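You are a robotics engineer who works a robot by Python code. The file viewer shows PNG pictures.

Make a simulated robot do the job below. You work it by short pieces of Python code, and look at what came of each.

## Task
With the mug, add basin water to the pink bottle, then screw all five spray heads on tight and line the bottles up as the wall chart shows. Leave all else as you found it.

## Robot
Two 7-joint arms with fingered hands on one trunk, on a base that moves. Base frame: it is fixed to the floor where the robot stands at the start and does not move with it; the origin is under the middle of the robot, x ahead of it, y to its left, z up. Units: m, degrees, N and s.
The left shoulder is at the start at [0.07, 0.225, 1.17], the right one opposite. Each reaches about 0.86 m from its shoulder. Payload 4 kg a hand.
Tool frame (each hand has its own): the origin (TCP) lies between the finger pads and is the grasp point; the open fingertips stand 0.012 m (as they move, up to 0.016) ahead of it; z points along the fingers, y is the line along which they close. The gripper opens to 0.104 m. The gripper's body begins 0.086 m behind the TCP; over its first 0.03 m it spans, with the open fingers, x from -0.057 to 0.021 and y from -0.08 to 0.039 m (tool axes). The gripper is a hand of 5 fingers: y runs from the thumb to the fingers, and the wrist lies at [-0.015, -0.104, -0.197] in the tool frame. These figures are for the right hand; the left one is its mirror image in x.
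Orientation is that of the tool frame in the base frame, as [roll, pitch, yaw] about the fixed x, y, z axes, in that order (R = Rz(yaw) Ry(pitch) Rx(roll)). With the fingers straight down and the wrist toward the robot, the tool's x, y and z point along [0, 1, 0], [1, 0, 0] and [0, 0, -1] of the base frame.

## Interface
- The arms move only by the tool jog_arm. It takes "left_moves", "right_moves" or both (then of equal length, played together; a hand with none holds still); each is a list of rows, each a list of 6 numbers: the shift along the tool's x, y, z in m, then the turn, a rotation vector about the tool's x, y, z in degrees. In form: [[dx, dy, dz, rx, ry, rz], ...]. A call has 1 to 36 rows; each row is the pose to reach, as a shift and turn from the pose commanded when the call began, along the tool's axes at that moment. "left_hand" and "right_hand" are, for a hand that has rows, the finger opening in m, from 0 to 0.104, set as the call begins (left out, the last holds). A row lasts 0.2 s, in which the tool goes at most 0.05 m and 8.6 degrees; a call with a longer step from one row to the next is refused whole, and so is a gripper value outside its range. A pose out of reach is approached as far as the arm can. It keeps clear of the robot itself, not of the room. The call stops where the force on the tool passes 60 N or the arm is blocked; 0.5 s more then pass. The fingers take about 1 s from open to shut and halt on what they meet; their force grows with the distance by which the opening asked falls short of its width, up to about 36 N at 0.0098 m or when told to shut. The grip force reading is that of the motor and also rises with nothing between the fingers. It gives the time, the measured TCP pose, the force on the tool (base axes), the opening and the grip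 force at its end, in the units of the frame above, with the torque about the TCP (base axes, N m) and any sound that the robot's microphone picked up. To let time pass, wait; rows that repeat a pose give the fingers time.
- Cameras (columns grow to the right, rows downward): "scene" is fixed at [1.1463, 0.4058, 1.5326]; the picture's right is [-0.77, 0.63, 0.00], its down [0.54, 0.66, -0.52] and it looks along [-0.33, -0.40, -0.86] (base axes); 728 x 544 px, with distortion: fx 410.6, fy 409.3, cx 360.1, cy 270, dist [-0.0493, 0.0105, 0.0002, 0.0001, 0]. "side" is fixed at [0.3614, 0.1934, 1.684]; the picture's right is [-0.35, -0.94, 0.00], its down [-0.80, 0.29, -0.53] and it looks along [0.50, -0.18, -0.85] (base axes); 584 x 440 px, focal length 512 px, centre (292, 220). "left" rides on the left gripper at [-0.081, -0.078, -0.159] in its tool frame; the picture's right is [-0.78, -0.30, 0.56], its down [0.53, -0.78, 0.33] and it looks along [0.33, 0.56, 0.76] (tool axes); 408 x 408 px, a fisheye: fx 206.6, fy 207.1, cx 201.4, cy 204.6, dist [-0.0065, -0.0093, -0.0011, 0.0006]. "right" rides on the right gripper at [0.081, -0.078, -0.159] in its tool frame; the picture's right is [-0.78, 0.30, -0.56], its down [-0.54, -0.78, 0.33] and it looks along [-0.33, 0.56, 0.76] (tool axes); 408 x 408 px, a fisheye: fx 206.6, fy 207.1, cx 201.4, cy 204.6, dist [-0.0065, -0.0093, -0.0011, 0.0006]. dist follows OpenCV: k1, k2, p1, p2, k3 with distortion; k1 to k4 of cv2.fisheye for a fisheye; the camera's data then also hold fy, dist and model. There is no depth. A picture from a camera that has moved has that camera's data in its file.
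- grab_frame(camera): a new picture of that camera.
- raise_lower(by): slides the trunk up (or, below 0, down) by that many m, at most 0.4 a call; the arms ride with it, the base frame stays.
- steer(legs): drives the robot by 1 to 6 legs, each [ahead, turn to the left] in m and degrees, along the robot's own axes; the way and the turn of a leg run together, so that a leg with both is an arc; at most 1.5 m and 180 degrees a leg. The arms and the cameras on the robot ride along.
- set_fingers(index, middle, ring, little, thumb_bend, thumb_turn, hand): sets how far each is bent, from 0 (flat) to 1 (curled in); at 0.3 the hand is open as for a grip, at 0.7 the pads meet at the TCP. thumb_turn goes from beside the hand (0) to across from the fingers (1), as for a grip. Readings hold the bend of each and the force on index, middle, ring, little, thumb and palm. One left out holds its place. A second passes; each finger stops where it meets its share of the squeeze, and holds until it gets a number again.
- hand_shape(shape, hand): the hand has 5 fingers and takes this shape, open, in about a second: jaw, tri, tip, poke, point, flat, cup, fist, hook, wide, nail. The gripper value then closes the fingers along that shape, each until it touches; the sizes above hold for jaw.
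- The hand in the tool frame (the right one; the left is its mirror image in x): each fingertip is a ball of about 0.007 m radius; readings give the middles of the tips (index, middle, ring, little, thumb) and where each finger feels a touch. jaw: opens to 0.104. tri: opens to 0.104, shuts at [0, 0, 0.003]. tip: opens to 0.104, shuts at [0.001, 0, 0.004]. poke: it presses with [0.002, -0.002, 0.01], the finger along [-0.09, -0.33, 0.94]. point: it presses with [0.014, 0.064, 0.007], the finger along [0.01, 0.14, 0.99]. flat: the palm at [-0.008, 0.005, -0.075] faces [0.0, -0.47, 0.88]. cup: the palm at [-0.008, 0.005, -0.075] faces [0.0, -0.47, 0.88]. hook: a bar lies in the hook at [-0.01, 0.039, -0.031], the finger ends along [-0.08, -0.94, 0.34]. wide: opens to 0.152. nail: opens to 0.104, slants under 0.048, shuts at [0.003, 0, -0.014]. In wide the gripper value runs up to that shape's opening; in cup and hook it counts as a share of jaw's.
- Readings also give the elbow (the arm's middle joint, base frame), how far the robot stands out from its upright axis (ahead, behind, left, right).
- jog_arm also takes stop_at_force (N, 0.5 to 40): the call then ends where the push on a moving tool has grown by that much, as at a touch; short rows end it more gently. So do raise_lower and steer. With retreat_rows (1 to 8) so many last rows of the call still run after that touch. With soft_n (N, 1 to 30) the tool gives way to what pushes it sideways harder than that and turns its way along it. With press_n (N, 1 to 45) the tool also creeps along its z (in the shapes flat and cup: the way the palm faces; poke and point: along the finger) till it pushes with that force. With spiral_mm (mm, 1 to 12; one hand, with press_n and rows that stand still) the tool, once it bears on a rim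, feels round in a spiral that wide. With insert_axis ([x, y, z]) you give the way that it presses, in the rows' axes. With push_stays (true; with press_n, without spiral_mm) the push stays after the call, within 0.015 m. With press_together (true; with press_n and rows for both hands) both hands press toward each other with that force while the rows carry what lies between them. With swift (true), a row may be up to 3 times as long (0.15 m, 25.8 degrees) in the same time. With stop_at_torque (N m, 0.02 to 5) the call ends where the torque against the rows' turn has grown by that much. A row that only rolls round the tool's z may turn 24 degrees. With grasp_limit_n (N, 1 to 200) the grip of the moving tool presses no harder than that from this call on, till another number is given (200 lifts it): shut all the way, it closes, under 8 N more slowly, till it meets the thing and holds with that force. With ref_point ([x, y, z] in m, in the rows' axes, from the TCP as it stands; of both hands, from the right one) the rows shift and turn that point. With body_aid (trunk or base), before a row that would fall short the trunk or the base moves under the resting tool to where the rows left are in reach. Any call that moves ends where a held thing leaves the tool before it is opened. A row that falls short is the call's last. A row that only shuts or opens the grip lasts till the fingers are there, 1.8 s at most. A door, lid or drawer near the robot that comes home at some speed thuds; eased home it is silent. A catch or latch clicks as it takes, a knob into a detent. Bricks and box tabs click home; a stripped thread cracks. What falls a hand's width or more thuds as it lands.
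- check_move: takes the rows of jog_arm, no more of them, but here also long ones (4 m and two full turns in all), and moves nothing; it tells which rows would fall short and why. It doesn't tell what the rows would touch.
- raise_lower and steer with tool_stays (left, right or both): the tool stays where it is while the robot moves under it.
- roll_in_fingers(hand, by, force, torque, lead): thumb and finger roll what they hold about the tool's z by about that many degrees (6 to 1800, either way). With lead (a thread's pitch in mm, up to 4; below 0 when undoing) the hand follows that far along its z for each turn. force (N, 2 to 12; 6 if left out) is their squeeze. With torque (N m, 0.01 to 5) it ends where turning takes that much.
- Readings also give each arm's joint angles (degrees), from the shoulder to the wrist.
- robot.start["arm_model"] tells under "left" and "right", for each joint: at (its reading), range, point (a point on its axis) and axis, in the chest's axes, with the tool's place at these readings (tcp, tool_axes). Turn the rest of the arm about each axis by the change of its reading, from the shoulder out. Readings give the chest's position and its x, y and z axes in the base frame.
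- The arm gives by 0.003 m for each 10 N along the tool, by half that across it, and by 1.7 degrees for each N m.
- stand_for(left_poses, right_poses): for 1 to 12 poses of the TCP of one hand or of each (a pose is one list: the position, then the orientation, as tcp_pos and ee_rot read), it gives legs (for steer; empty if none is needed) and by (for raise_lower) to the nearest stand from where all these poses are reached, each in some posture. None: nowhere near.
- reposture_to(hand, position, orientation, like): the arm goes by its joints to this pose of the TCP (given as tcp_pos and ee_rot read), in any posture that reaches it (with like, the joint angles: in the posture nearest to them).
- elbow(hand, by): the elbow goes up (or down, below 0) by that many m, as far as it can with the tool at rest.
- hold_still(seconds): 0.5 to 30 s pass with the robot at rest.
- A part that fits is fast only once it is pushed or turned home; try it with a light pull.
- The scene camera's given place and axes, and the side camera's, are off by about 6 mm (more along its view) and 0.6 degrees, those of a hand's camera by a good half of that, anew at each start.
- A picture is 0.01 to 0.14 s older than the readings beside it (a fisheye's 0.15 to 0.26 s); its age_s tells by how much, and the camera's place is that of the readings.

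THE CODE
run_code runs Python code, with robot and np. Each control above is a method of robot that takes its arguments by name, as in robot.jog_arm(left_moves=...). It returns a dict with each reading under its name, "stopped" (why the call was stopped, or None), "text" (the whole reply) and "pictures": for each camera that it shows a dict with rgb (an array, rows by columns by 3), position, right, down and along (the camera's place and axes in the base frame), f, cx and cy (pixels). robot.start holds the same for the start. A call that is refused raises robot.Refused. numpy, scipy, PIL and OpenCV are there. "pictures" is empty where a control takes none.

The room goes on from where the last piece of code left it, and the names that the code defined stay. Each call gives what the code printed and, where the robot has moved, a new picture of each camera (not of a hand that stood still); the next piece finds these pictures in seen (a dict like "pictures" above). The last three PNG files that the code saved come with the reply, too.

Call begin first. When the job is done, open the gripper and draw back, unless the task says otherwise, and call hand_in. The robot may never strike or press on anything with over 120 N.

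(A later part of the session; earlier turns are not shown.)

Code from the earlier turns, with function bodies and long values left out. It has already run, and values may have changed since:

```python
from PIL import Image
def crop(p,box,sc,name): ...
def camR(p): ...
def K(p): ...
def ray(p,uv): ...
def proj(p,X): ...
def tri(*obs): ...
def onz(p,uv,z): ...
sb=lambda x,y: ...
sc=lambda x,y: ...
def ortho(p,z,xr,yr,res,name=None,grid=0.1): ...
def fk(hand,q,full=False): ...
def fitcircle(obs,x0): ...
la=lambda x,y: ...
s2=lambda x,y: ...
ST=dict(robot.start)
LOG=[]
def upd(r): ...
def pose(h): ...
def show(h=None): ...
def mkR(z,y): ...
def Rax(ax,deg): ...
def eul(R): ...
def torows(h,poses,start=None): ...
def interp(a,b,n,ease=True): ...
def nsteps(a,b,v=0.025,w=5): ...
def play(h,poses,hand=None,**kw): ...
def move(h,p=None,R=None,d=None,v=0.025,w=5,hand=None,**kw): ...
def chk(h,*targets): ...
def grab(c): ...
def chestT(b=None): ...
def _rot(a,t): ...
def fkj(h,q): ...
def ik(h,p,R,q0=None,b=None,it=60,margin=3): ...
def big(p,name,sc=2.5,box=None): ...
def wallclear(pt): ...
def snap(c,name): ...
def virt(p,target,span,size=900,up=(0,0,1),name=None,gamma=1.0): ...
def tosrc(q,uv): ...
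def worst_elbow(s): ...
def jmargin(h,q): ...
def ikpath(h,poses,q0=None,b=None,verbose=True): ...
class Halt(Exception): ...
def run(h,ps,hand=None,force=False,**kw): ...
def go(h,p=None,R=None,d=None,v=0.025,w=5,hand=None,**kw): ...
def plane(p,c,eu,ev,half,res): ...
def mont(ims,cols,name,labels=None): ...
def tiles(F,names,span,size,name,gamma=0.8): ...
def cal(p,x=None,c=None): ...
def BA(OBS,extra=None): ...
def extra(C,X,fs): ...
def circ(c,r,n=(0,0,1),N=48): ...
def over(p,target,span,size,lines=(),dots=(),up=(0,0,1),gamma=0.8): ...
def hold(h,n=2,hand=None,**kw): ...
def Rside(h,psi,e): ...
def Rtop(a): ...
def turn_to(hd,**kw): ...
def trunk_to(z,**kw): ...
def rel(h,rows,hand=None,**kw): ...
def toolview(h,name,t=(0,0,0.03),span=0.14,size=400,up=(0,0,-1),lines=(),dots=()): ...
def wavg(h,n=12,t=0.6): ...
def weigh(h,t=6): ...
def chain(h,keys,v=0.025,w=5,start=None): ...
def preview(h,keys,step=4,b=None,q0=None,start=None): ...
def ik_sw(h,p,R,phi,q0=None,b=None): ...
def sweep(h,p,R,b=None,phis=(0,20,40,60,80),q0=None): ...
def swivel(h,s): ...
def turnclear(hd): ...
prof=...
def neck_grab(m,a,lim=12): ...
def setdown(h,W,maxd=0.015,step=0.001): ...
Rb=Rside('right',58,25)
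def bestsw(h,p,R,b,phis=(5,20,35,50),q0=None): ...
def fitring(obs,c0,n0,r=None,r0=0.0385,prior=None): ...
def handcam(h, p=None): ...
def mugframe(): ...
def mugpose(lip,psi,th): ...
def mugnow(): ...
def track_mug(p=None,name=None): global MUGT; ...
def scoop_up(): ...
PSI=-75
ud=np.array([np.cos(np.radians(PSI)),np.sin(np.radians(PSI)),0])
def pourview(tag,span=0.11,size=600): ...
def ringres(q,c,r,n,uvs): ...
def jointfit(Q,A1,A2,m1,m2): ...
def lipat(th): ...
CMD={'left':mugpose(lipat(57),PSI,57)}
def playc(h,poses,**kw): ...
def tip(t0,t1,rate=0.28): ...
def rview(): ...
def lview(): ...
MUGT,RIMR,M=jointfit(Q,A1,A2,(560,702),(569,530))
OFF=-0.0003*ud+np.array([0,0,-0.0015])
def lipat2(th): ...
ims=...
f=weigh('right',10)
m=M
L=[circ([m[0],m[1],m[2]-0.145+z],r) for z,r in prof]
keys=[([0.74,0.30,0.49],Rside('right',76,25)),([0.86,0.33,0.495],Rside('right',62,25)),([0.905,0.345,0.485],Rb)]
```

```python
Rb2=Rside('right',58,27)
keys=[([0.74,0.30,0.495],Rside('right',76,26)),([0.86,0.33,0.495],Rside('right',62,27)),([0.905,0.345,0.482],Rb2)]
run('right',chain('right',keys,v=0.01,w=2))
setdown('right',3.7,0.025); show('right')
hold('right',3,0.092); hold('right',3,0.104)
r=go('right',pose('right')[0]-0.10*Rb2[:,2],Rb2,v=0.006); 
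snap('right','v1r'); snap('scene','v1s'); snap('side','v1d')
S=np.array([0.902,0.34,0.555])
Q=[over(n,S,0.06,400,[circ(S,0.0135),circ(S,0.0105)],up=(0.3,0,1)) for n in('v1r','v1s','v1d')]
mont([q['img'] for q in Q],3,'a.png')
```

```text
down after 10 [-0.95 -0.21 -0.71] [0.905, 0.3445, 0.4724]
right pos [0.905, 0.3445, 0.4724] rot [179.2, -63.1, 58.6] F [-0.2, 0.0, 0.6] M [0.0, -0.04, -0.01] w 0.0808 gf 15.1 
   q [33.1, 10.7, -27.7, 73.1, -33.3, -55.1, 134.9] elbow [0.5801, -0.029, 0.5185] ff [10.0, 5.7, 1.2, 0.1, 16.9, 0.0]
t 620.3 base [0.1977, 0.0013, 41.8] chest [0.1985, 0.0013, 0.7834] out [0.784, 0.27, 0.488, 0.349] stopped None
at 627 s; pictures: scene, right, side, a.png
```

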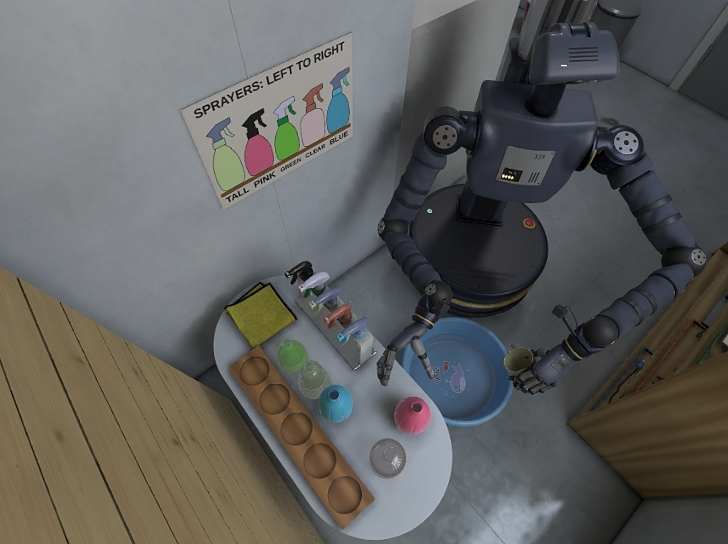

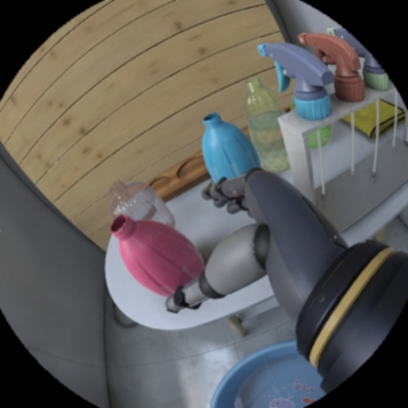

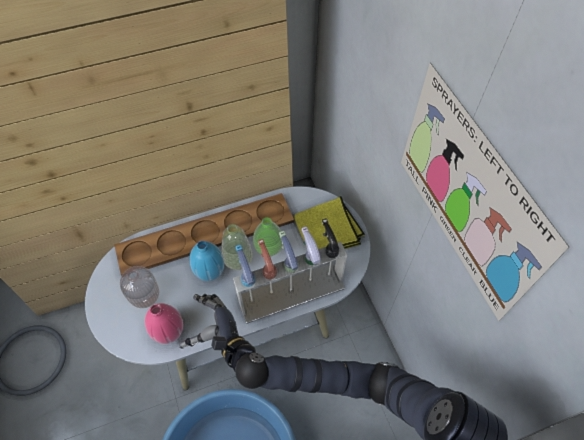

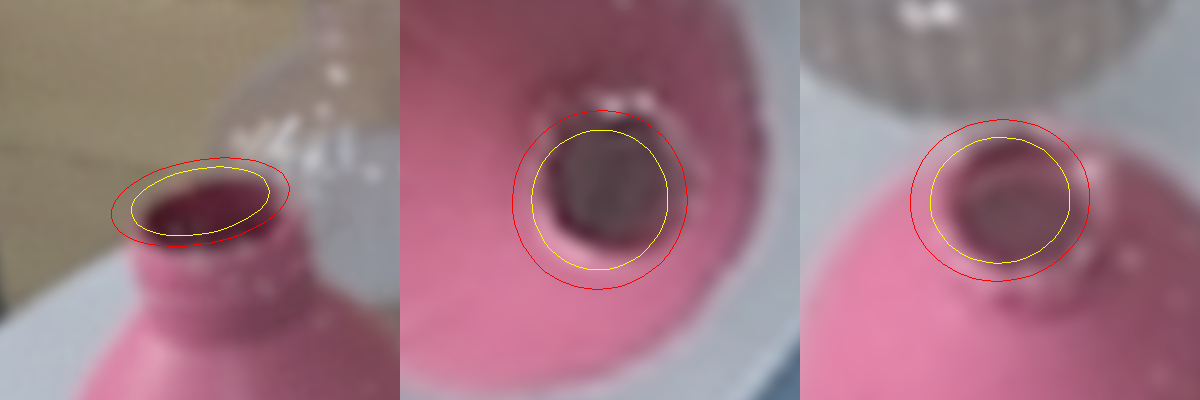

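```python
S,e=tri((Q[0],(212,215)),(Q[1],(212,182)),(Q[2],(215,197))); print(S,e)
keys=[mugpose([0.60,0.37,0.28],-75,52),mugpose([0.585,0.33,0.15],-75,70),mugpose([0.585,0.33,0.13],-75,100)]
preview('left',keys)
run('left',chain('left',keys,v=0.015,w=3)); print(weigh('left',8))
big(snap('left','tmp'),'a.png')
run('left',chain('left',[mugpose([0.585,0.33,0.16],-72,55)],v=0.012,w=3)); print(weigh('left',10))
Image.fromarray(track_mug()).save('b.png'); show('left')
```

```text
[0.9022 0.3375 0.5537] [0.0011, 0.0009, 0.0012]
[0.592 0.432 0.449] err 0.0000 [ 64.  38. -81.  89.  74. -40.  28.] el [0.161 0.519 0.668] wr [0.467 0.492 0.624] worst 0.127 jm 55
[0.589 0.424 0.342] err 0.0000 [ 56.  32. -85.  79.  65. -31.  28.] el [0.176 0.495 0.625] wr [0.468 0.472 0.523] worst 0.147 jm 55
[0.586 0.412 0.261] err 0.0000 [ 50.  26. -87.  70.  53. -26.  31.] el [0.192 0.466 0.588] wr [0.469 0.446 0.449] worst 0.174 jm 48
[0.573 0.377 0.164] err 0.0000 [ 37.  14. -82.  58.  14. -30.  47.] el [0.209 0.393 0.527] wr [0.47  0.36  0.362] worst 0.237 jm 36
[0.575 0.369 0.165] err 0.0000 [ 35.   7. -83.  57.  -6. -47.  53.] el [0.229 0.359 0.515] wr [0.488 0.294 0.357] worst 0.271 jm 30
[0.577 0.364 0.166] err 0.0000 [ 34.   1. -86.  51. -15. -56.  55.] el [0.251 0.328 0.511] wr [0.499 0.25  0.343] worst 0.309 jm 23
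[ 0.04 -0.06 -0.73]
[-0.06  0.01 -0.83]
mug in hand [-0.0322  0.0008 -0.0248] [-0.9132  0.0034 -0.4076] n 51 rms 0.37
left pos [0.5707, 0.3773, 0.1605] rot [179.7, 12.9, 106.4] F [0.4, -0.1, -0.6] M [0.0, 0.02, 0.03] w 0.0648 gf 15.0 
   q [40.6, 16.9, -87.1, 53.9, 40.8, -15.9, 38.1] elbow [0.2063, 0.413, 0.5396] ff [7.9, 4.9, 2.0, 0.1, 15.7, 0.0]
t 655.7 base [0.1977, 0.0013, 41.8] chest [0.2007, -0.0002, 0.7818] out [0.701, 0.27, 0.371, 0.399] stopped None
at 656 s; pictures: scene, left, side, a.png, b.png
```

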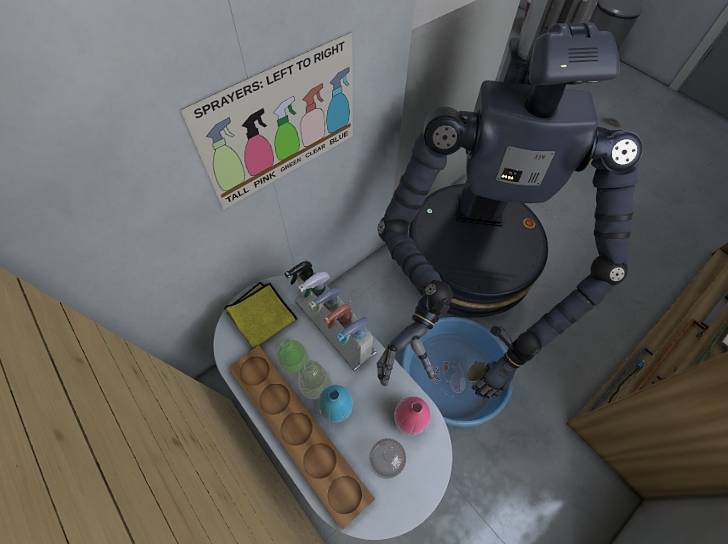

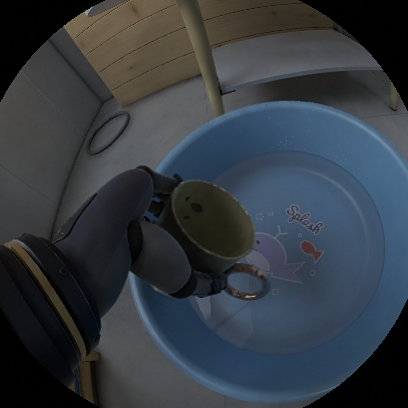

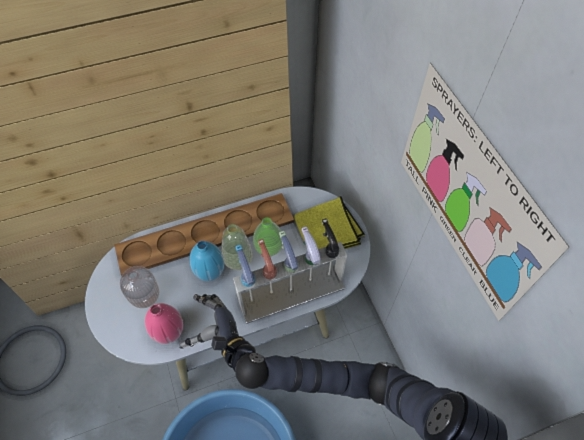

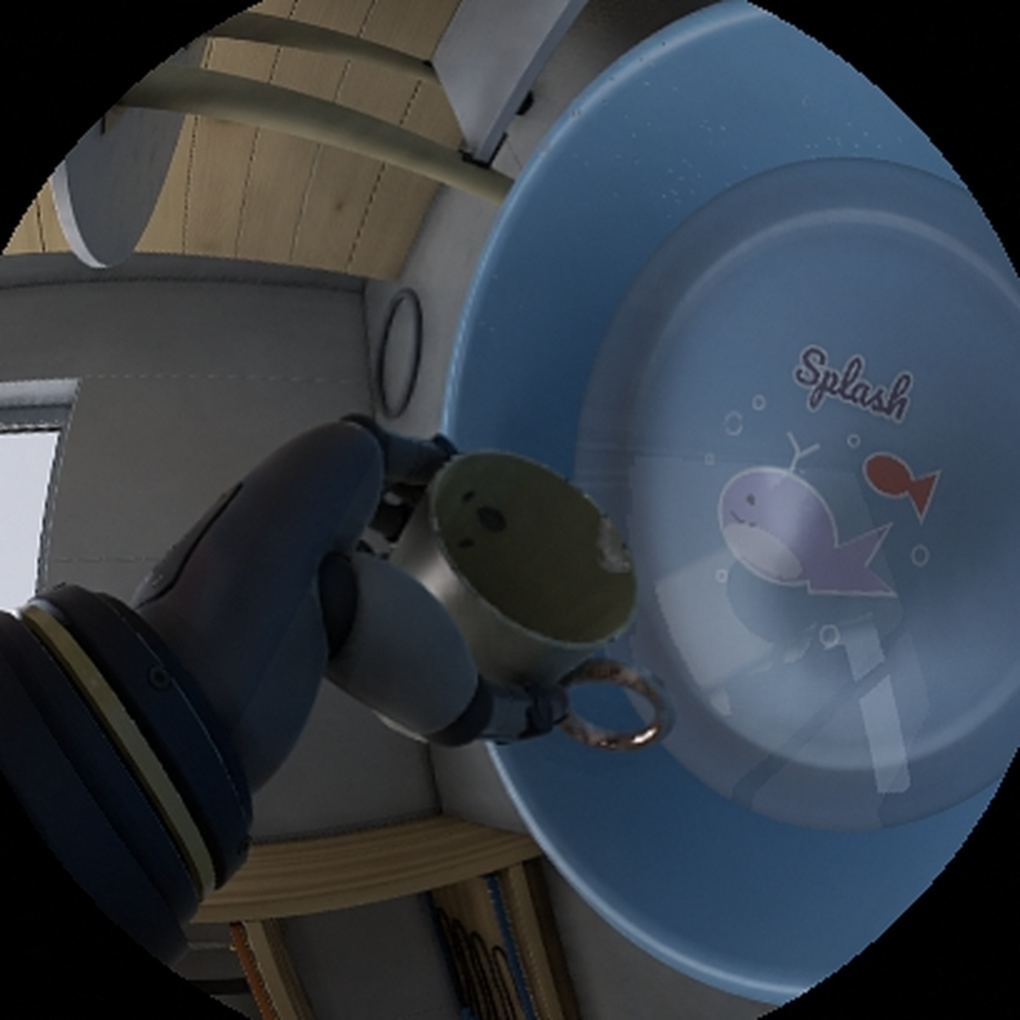

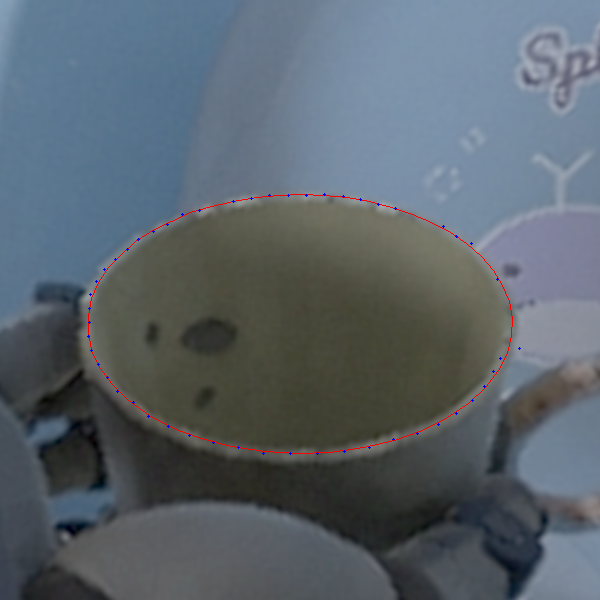

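```python
def mugbase(b,psi):
    c,n,f=mugframe(); A=np.stack([f,np.cross(n,f),n],1); R=Rax('z',psi)@A.T
    return np.array(b,float)-R@(c-0.097*n),R
keys=[mugpose([0.59,0.35,0.30],-65,45),mugbase([0.60,0.42,0.42],-30)]
preview('left',keys); run('left',chain('left',keys,v=0.015,w=3)); 
for i in range(3):
    s=ik('left',*pose('left')); print(swivel('left',s),np.round(s['q']))
    if swivel('left',s)<35: break
    upd(robot.elbow(hand='left',by=-0.05))
go('right',pose('right')[0]+[-0.03,-0.01,0.06],Rside('right',68,35))
trunk_to(0.85); turnclear(50); show()
```

```text
[0.57  0.379 0.176] err 0.0000 [ 41.  19. -85.  59.  39. -18.  40.] el [0.197 0.42  0.541] wr [0.451 0.406 0.363] worst 0.216 jm 42
[0.569 0.392 0.277] err 0.0000 [ 42.  30. -77.  81.  39. -31.  49.] el [0.152 0.46  0.567] wr [0.44  0.424 0.457] worst 0.161 jm 53
[0.577 0.398 0.329] err 0.0000 [ 40.  35. -70.  88.  38. -30.  58.] el [0.126 0.465 0.568] wr [0.424 0.434 0.489] worst 0.145 jm 55
[0.593 0.406 0.405] err 0.0000 [ 30.  36. -55.  97.  30. -28.  75.] el [0.093 0.446 0.546] wr [0.402 0.435 0.518] worst 0.133 jm 47
[0.606 0.414 0.468] err 0.0000 [ 20.  30. -40. 103.  21. -29.  88.] el [0.085 0.404 0.512] wr [0.394 0.42  0.54 ] worst 0.128 jm 41
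[0.608 0.415 0.478] err 0.0000 [ 19.  28. -38. 103.  20. -30.  90.] el [0.087 0.396 0.506] wr [0.394 0.417 0.544] worst 0.127 jm 40
41.56582093237161 [ 18.  28. -37. 103.  19. -29.  90.]
14.40674204959243 [  9.  10. -16. 103.  33. -40.  55.]
left elbow [0.079 0.28  0.528] min clear 0.365
left wrist [0.332 0.441 0.61 ] min clear 0.219
left tcp [0.544 0.469 0.544] min clear 0.245
left cam [0.411 0.438 0.684] min clear 0.223
right elbow [ 0.619 -0.061  0.587] min clear 0.200
right wrist [0.643 0.205 0.746] min clear 0.460
right tcp [0.785 0.345 0.646] min clear 0.505
right cam [0.69  0.285 0.805] min clear 0.481
left pos [0.607, 0.4155, 0.544] rot [179.3, 65.9, 149.4] F [0.4, -0.3, -1.1] M [0.01, 0.01, 0.03] w 0.0648 gf 14.9 
   q [8.5, 9.1, -15.8, 103.5, 32.1, -40.1, 54.2] elbow [0.1177, 0.2931, 0.5276] ff [7.9, 4.7, 2.0, 0.1, 15.5, 0.0]
right pos [0.8287, 0.2585, 0.6455] rot [179.7, -55.0, 68.2] F [0.5, -0.1, 0.0] M [0.01, -0.02, 0.02] w 0.0986 gf 0.0 
   q [26.6, 25.7, -23.8, 113.3, -7.1, -79.4, 110.3] elbow [0.6023, -0.1177, 0.588] ff [0.0, 0.0, 0.0, 0.0, 0.0, 0.0]
t 665.4 base [0.1977, 0.0013, 41.8] chest [0.2006, 0.0004, 0.8483] out [0.682, 0.27, 0.333, 0.434] stopped None
at 665 s; pictures: scene, right, left, side
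```

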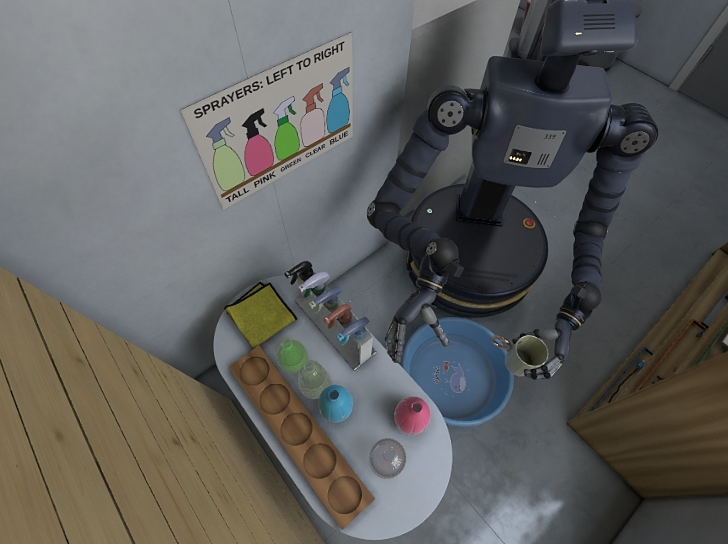

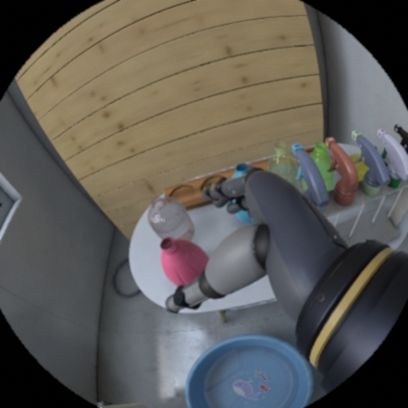

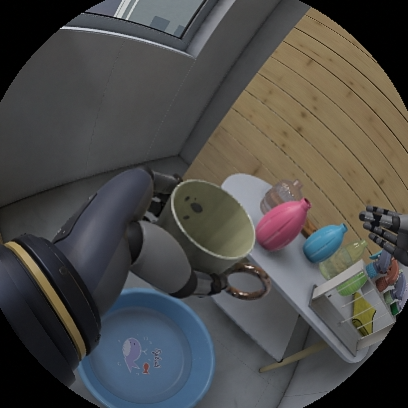

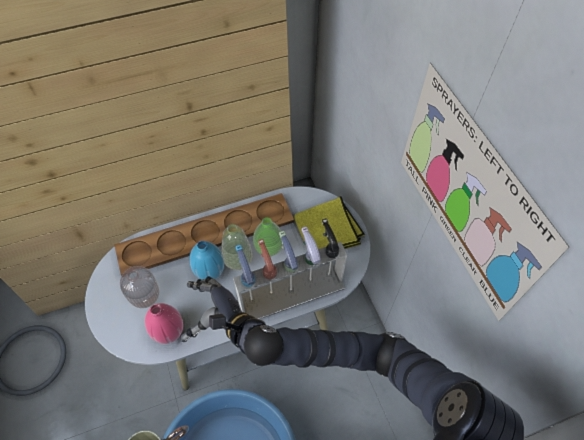

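```python
turn_to(50); upd(robot.hand_shape(shape='tri',hand='right'))
keys=[([0.86,0.34,0.65],Rtop(15)),([S[0],S[1],0.60],Rtop(32))]
preview('right',keys); run('right',chain('right',keys),hand=0.046)
go('right',[S[0],S[1],0.585],Rtop(32),v=0.008); snap('right','tmp')
Q=[over('tmp',[S[0],S[1],0.555],0.06,400,[circ([S[0],S[1],0.555],0.0135),circ([S[0],S[1],0.555],0.0105)],up=(0.3,0,1))]; mont([q['img'] for q in Q],1,'a.png')
```

```text
[0.789 0.345 0.647] err 0.0000 [ 28.  26. -24. 113.  -5. -81. 108.] el [ 0.626 -0.058  0.593] wr [0.649 0.207 0.754] worst 0.227 jm 31
[0.812 0.344 0.648] err 0.0000 [ 39.  30. -27. 105.   8. -88.  91.] el [ 0.664 -0.04   0.633] wr [0.69  0.224 0.793] worst 0.238 jm 27
[0.84  0.341 0.649] err 0.0000 [ 52.  30. -33.  91.  18. -95.  70.] el [ 0.692 -0.006  0.684] wr [0.737 0.264 0.832] worst 0.274 jm 20
[0.86 0.34 0.65] err 0.0000 [ 61.  28. -39.  79.  21. -98.  55.] el [0.7   0.023 0.719] wr [0.763 0.298 0.847] worst 0.309 jm 17
[0.902 0.338 0.6  ] err 0.0000 [ 58.  32. -38.  72.  30. -79.  36.] el [ 0.705 -0.005  0.709] wr [0.822 0.269 0.797] worst 0.290 jm 35
[0.902 0.338 0.6  ] err 0.0000 [ 58.  32. -38.  72.  30. -79.  36.] el [ 0.705 -0.005  0.709] wr [0.822 0.269 0.797] worst 0.290 jm 35
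at 673 s; pictures: scene, right, left, side, a.png
```

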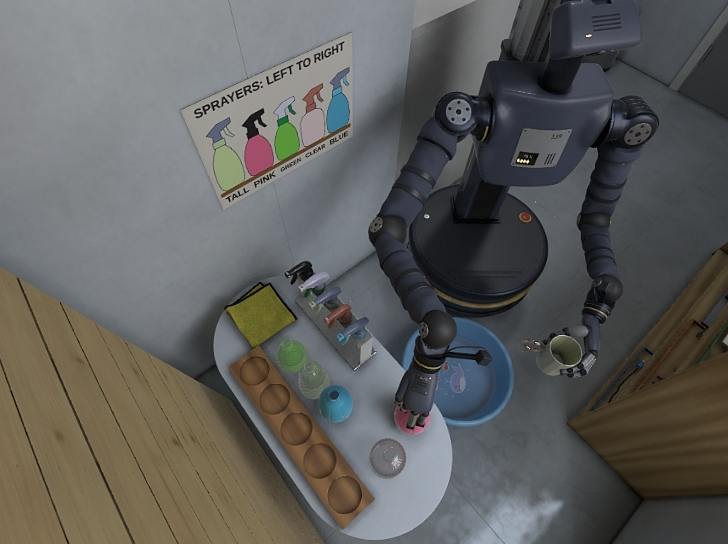

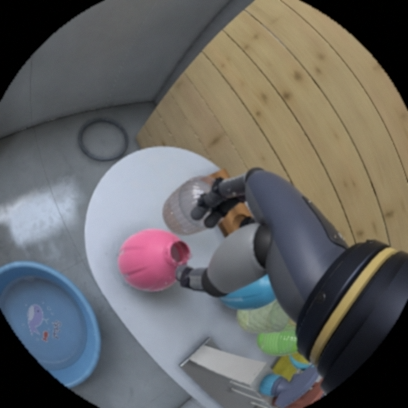

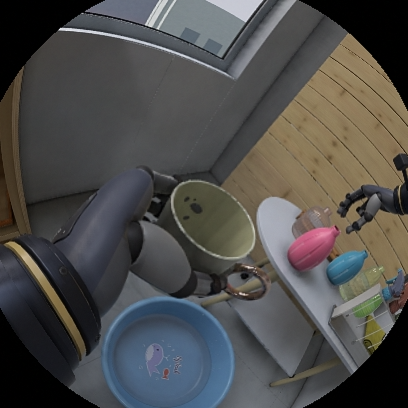

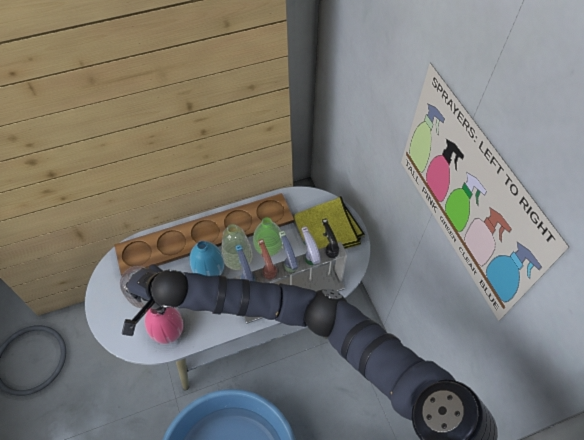

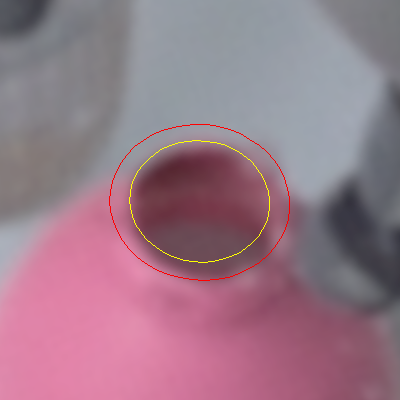

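```python
f=neck_grab(np.array([0.9015,0.3372,0.555]),32)
assert -4.0<f[2]<-3.4
z=pose('right')[0][2]
run('right',chain('right',[([0.93,0.285,z],Rtop(32)),([1.005,0.280,z],Rtop(32))],v=0.006,w=2))
print(weigh('right',2))
setdown('right',3.7)
hold('right',3,0.046); go('right',d=[0,0,0.03],v=0.008); snap('right','r20'); go('right',d=[0,0,0.06],v=0.015)
```

```text
grip 0.0147 [5.5, 7.1, 0.0, 0.0, 11.6, 0.0] [[0.0058, 0.008, 0.0043], [-0.0043, 0.0091, 0.0089], None, None, [0.0006, -0.0153, 0.0033]]
load [-0.04  0.   -3.56] 0.0131 [0.9019, 0.3388, 0.5582]
[ 0.03  0.   -3.71]
down after 10 [-0.39  0.12 -0.08] [1.005, 0.2802, 0.5512]
at 713 s; pictures: scene, right, side
```

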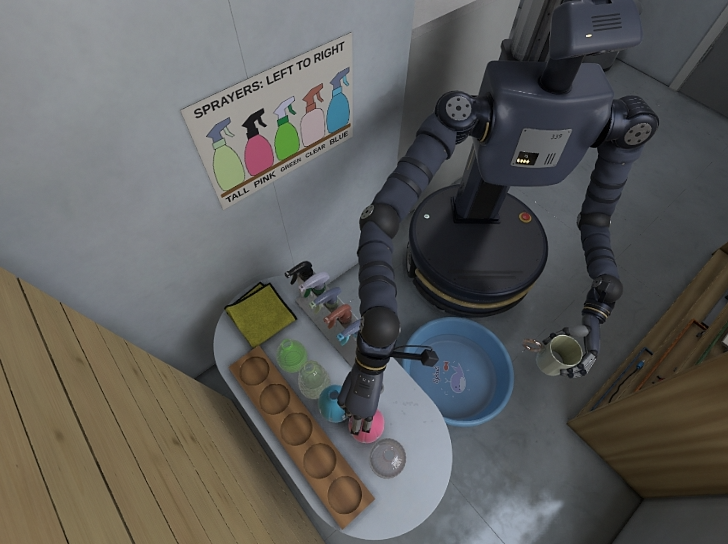

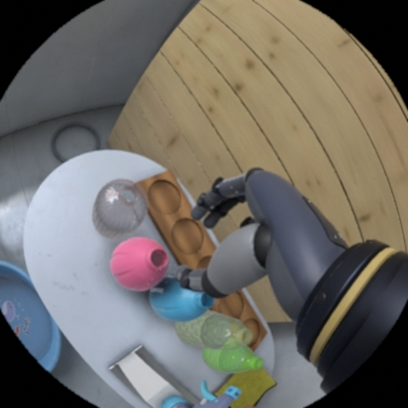

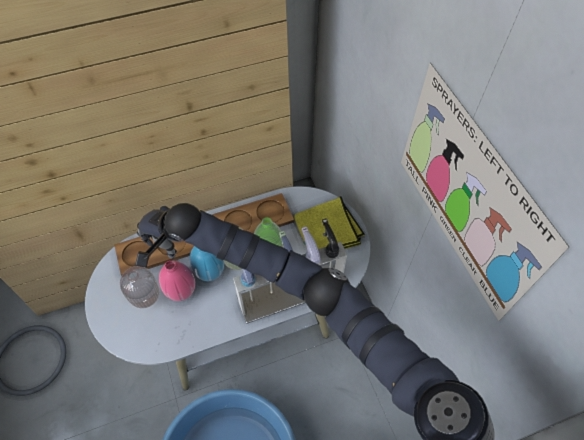

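```python
keys=[([0.9,0.30,0.67],Rtop(25)),([0.76,0.29,0.64],Rside('right',110,45)),([0.66,0.27,0.49],Rside('right',100,33))]
preview('right',keys); run('right',chain('right',keys))
upd(robot.elbow(hand='right',by=-0.015)); show('right'); turnclear(28)
snap('scene','s21'); snap('side','d21'); snap('right','r21')
Image.fromarray(track_mug()).save('b.png')
mont([over(n,[0.93,0.32,0.41],0.3,600,up=(1,0,0.3))['img'] for n in('s21','d21','r20')],3,'a.png')
```

```text
[0.989 0.282 0.646] err 0.0000 [ 64.  37. -34.  59.  35. -76.  23.] el [ 0.723 -0.018  0.747] wr [0.905 0.215 0.842] worst 0.269 jm 39
[0.9  0.3  0.67] err 0.0000 [ 61.  36. -35.  80.  30. -92.  41.] el [ 0.717 -0.02   0.73 ] wr [0.812 0.242 0.867] worst 0.259 jm 23
[0.848 0.296 0.659] err 0.0000 [ 47.  40. -25.  96.  36. -87.  54.] el [ 0.704 -0.069  0.687] wr [0.778 0.189 0.843] worst 0.201 jm 28
[0.781 0.291 0.644] err 0.0000 [ 26.  41. -12. 113.  38. -73.  69.] el [ 0.663 -0.131  0.632] wr [0.73  0.129 0.789] worst 0.138 jm 30
[0.74  0.286 0.61 ] err 0.0000 [ 11.  37.  -8. 120.  30. -63.  76.] el [ 0.615 -0.162  0.594] wr [0.689 0.106 0.732] worst 0.116 jm 23
[0.68  0.274 0.52 ] err 0.0000 [ -8.  24.  -9. 121.  10. -46.  82.] el [ 0.504 -0.195  0.548] wr [0.613 0.086 0.621] worst 0.096 jm 22
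[0.66 0.27 0.49] err 0.0000 [-14.  19.  -9. 119.   3. -39.  83.] el [ 0.463 -0.2    0.54 ] wr [0.587 0.081 0.585] worst 0.091 jm 24
right pos [0.6591, 0.2693, 0.49] rot [-179.3, -57.0, 99.5] F [-0.4, -0.7, -0.2] M [0.02, 0.01, -0.04] w 0.0461 gf 0.1 
   q [-14.7, 11.1, -2.9, 119.5, 10.2, -39.9, 69.1] elbow [0.427, -0.1789, 0.5308] ff [0.0, 0.1, 0.0, 0.0, 0.0, 0.0]
t 718.3 base [0.1952, 0.0007, 50.1] chest [0.2008, 0.0002, 0.8508] out [0.638, 0.27, 0.333, 0.345] stopped None
left elbow [0.194 0.305 0.531] min clear 0.355
left wrist [0.488 0.36  0.612] min clear 0.218
left tcp [0.695 0.307 0.546] min clear 0.244
left cam [0.56  0.327 0.686] min clear 0.222
right elbow [ 0.34  -0.249  0.532] min clear 0.077
right wrist [ 0.589 -0.071  0.586] min clear 0.249
right tcp [0.727 0.077 0.49 ] min clear 0.397
right cam [0.634 0.007 0.647] min clear 0.327
mug in hand [-0.0311  0.0019 -0.0252] [-0.9065  0.0117 -0.4221] n 59 rms 0.17
at 718 s; pictures: scene, right, side, b.png, a.png
```

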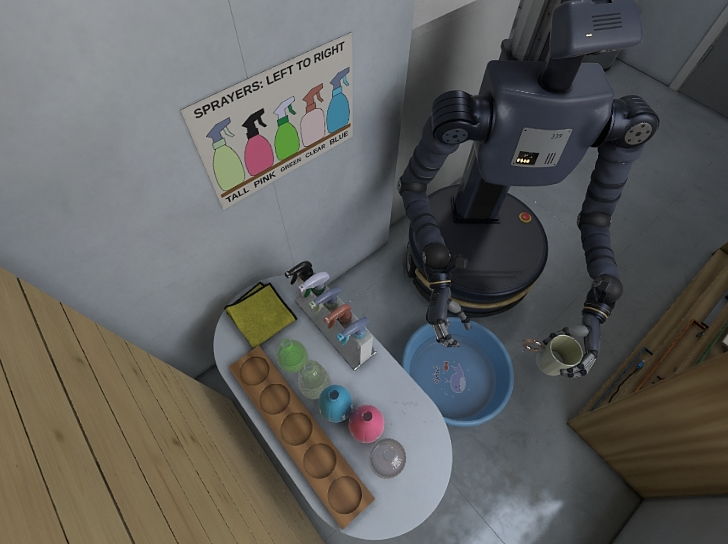

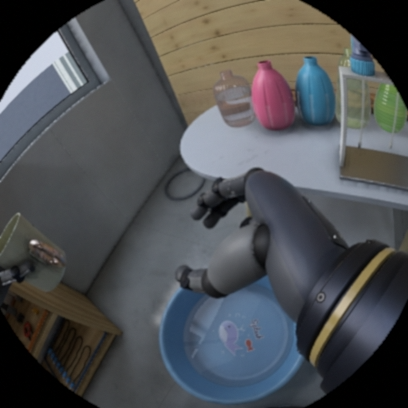

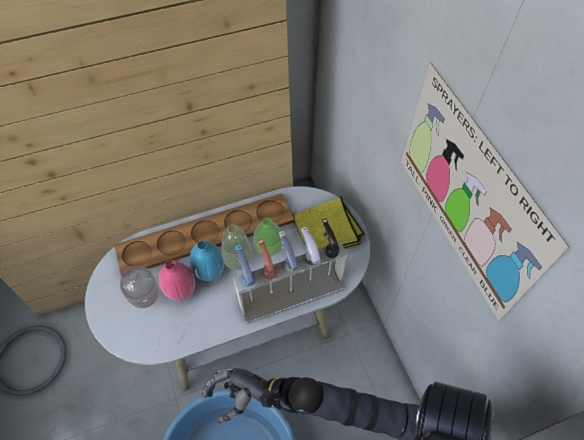

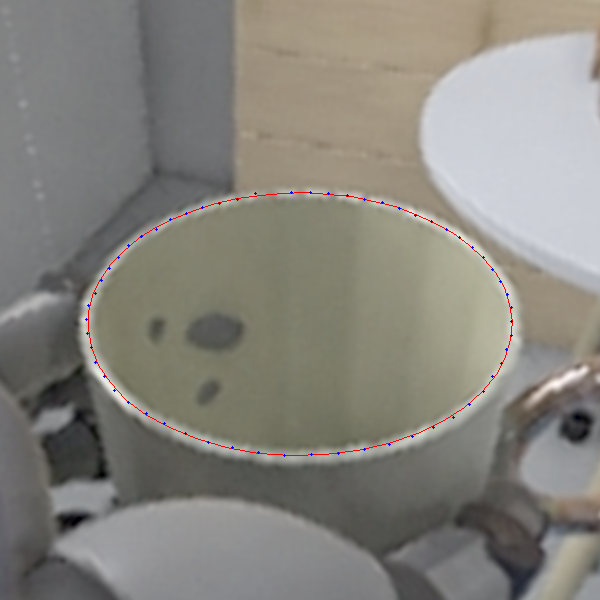

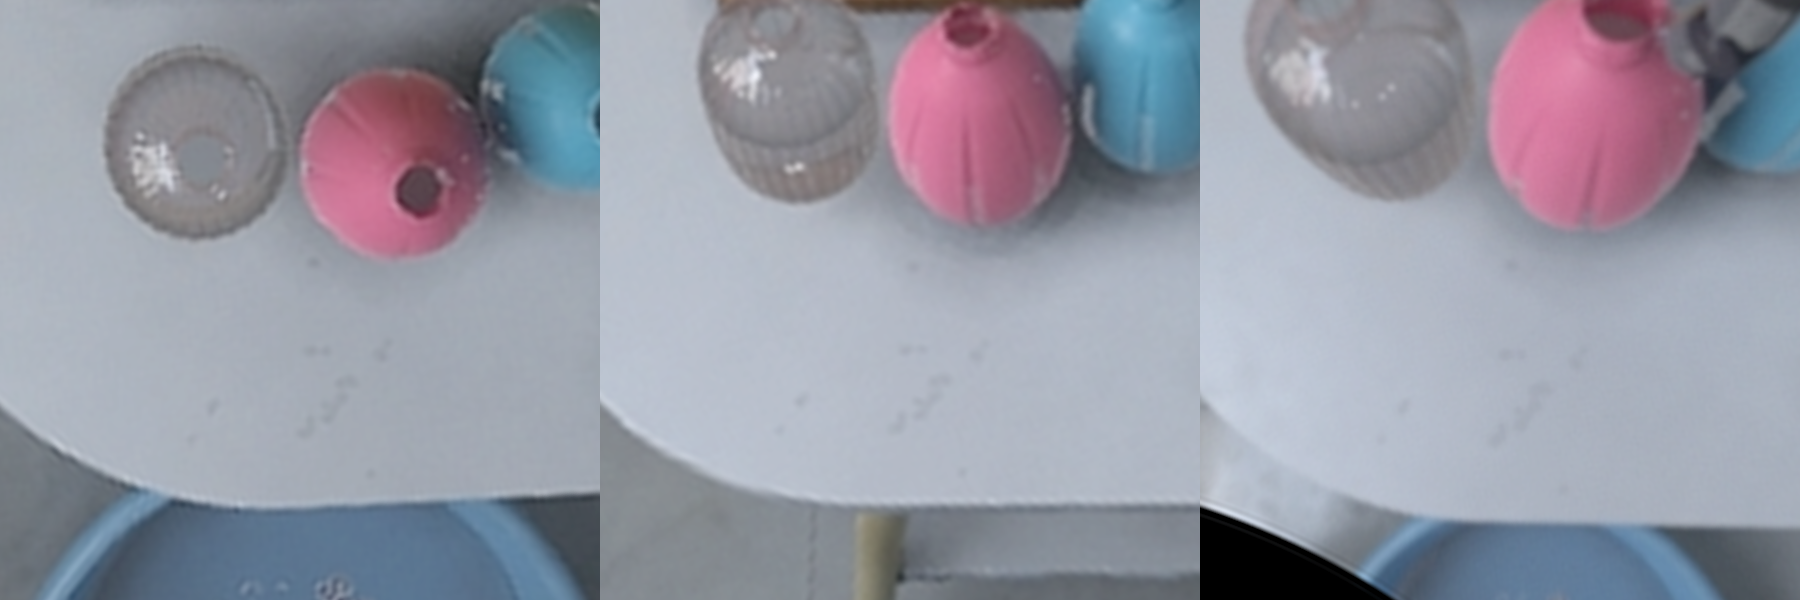

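```python
go('right',[0.63,0.28,0.47],Rside('right',96,33)); upd(robot.elbow(hand='right',by=-0.012)); show('right')
def minclear(hd,h='right'):
    b=ST['chest position']; h0=ST['robot x, y, heading'][2]; X=np.array(ST[h+'_elbow'])
    return min(wallclear(Rax('z',a)@(X-[b[0],b[1],0])+[b[0],b[1],0]) for a in np.linspace(0,hd-h0,20))
print(minclear(26)); assert minclear(26)>0.10
turn_to(26); trunk_to(0.75)
keys=[mugbase([0.80,0.32,0.445],-45),mugbase([0.905,0.286,0.425],-45)]
preview('left',keys); run('left',chain('left',keys[:1],v=0.015,w=3))
Image.fromarray(track_mug()).save('b.png')
run('left',chain('left',[mugbase([0.905,0.286,0.422],-45)],v=0.008,w=3)); show('left')
snap('scene','s22'); snap('side','d22'); snap('right','r22')
L=[circ([0.905,0.286,0.519],0.0395),circ([0.905,0.286,0.422],0.036),circ([0.898,0.218,0.47],0.025,(1,-0.1,0))]
mont([over(n,[0.92,0.27,0.47],0.22,550,L,up=(0.3,0,1))['img'] for n in('s22','d22','r22')],3,'a.png')
```

```text
right pos [0.6316, 0.2803, 0.4684] rot [179.7, -56.8, 96.2] F [0.0, 0.1, 0.2] M [0.0, 0.01, 0.01] w 0.0461 gf 0.1 
   q [-17.3, 5.6, -7.7, 118.0, -5.9, -36.5, 78.1] elbow [0.3893, -0.1683, 0.5271] ff [0.0, 0.0, 0.1, 0.1, 0.1, 0.0]
t 719.5 base [0.1952, 0.0007, 50.1] chest [0.201, 0.0002, 0.8511] out [0.638, 0.27, 0.333, 0.309] stopped None
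0.10937873996658998
[0.72  0.291 0.453] err 0.0000 [ 11.   8. -16. 102.  31. -41.  55.] el [0.22  0.305 0.431] wr [0.515 0.35  0.52 ] worst 0.138 jm 30
[0.806 0.312 0.503] err 0.0000 [ 28.   3. -16.  87.  30. -45.  55.] el [0.312 0.321 0.467] wr [0.601 0.37  0.572] worst 0.158 jm 26
[0.895 0.283 0.486] err 0.0000 [ 41.  -5. -19.  61.  30. -33.  51.] el [0.385 0.302 0.513] wr [0.69  0.341 0.555] worst 0.229 jm 17
[0.911 0.278 0.483] err 0.0000 [ 44.  -7. -19.  55.  31. -30.  50.] el [0.399 0.299 0.526] wr [0.706 0.336 0.552] worst 0.248 jm 16
mug in hand [-0.0313  0.0022 -0.0251] [-0.9066  0.0054 -0.422 ] n 53 rms 0.16
left pos [0.9081, 0.2804, 0.4802] rot [179.4, 65.0, 134.4] F [0.2, -0.2, -1.4] M [-0.02, 0.04, 0.02] w 0.0643 gf 15.3 
   q [47.2, 0.6, -35.3, 55.0, 33.2, -25.4, 66.1] elbow [0.393, 0.3382, 0.5394] ff [7.4, 4.7, 2.9, 0.2, 15.4, 0.1]
t 728.4 base [0.196, -0.0031, 26.4] chest [0.2, 0.0008, 0.748] out [0.817, 0.27, 0.308, 0.309] stopped None
at 728 s; pictures: scene, right, left, side, b.png, a.png
```

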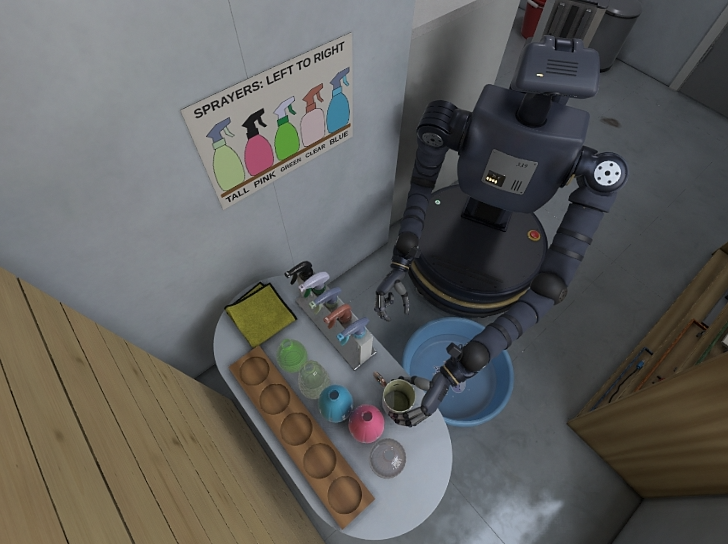

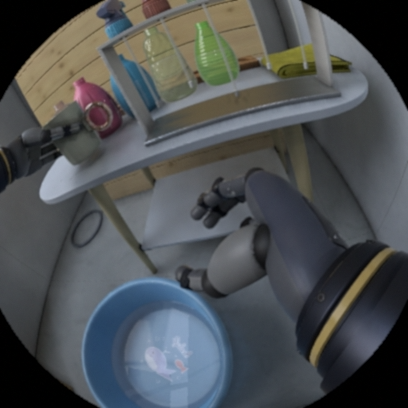

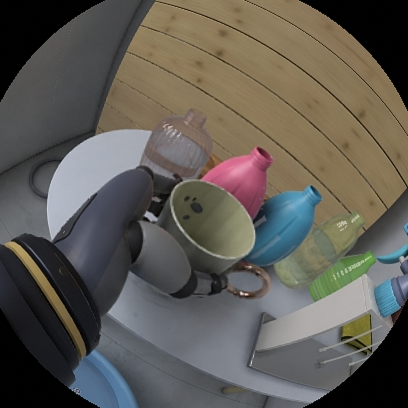

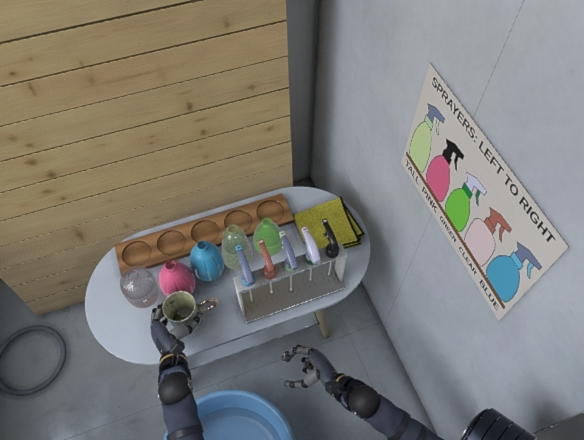

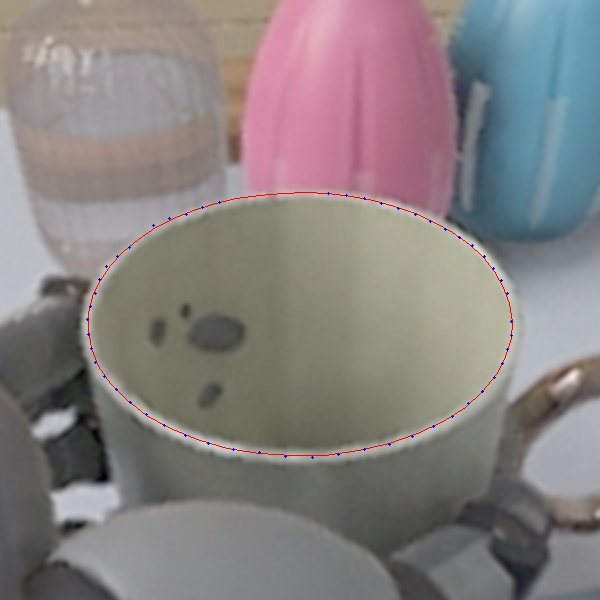

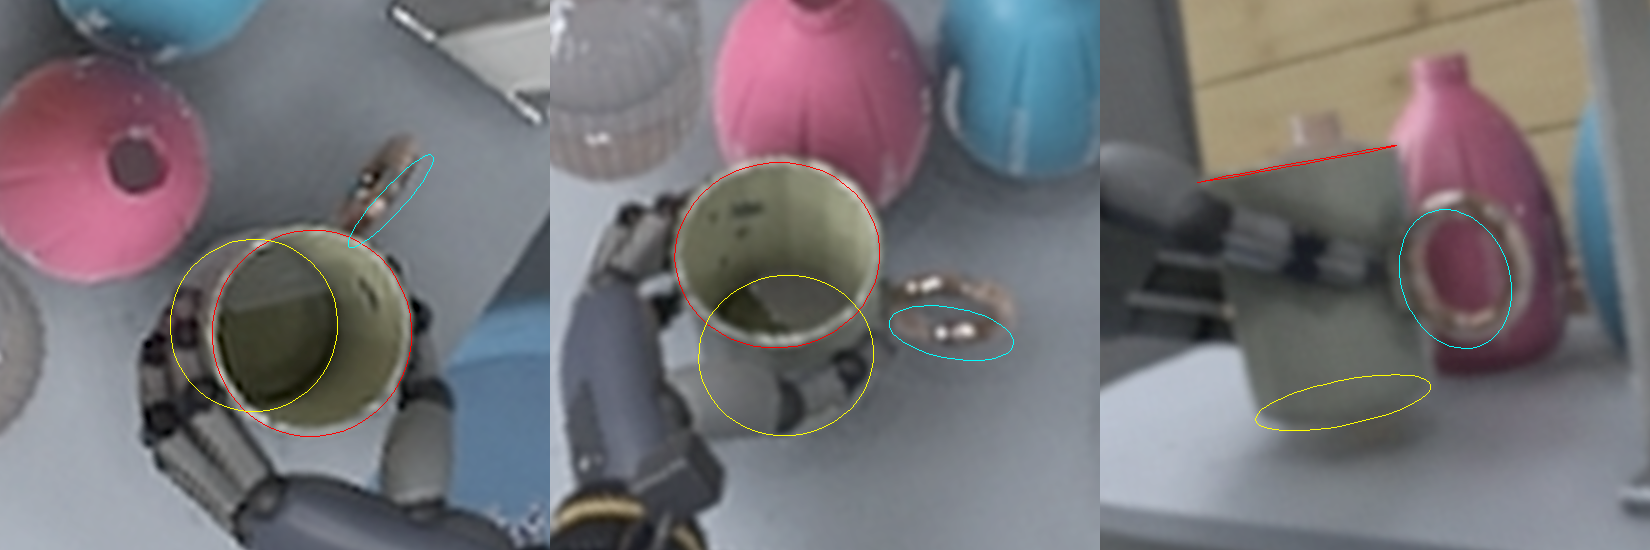

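```python
run('left',chain('left',[mugbase([0.906,0.285,0.417],-51)],v=0.004,w=2))
def setdown(h,W,maxd=0.015,step=0.001,t=1.0,thr=None):
    for i in range(int(maxd/step)):
        d=pose(h)[1].T@np.array([0,0,-step]); rel(h,[np.r_[d,0,0,0]]); f=weigh(h,t)
        if f[2]>(-0.25*W if thr is None else thr): print('down after',i+1,f,ST[h+'_tcp_pos']); return True
    print('no touch',f); return False
ok=setdown('left',0.85,0.016,thr=0.3); p,R=pose('left'); print('base z',(p+R@(MUGT[0]-0.097*MUGT[1])))
if ok:
    hold('left',3,0.082); hold('left',2,0.096)
    go('left',p-0.11*R[:,2],R,v=0.006)
    snap('scene','s23'); snap('side','d23'); snap('left','l23')
    L=[circ([0.909,0.284,0.507],0.0395),circ([0.909,0.284,0.41],0.036),circ([0.903,0.216,0.458],0.025,(1,-0.1,0))]
    mont([over(n,[0.92,0.27,0.47],0.22,550,L,up=(0.3,0,1))['img'] for n in('s23','d23','l23')],3,'a.png')
```

```text
down after 10 [-0.55  0.09  2.23] [0.9136, 0.2747, 0.4663]
base z [0.9092 0.2834 0.4083]
at 752 s; pictures: scene, left, side, a.png
```

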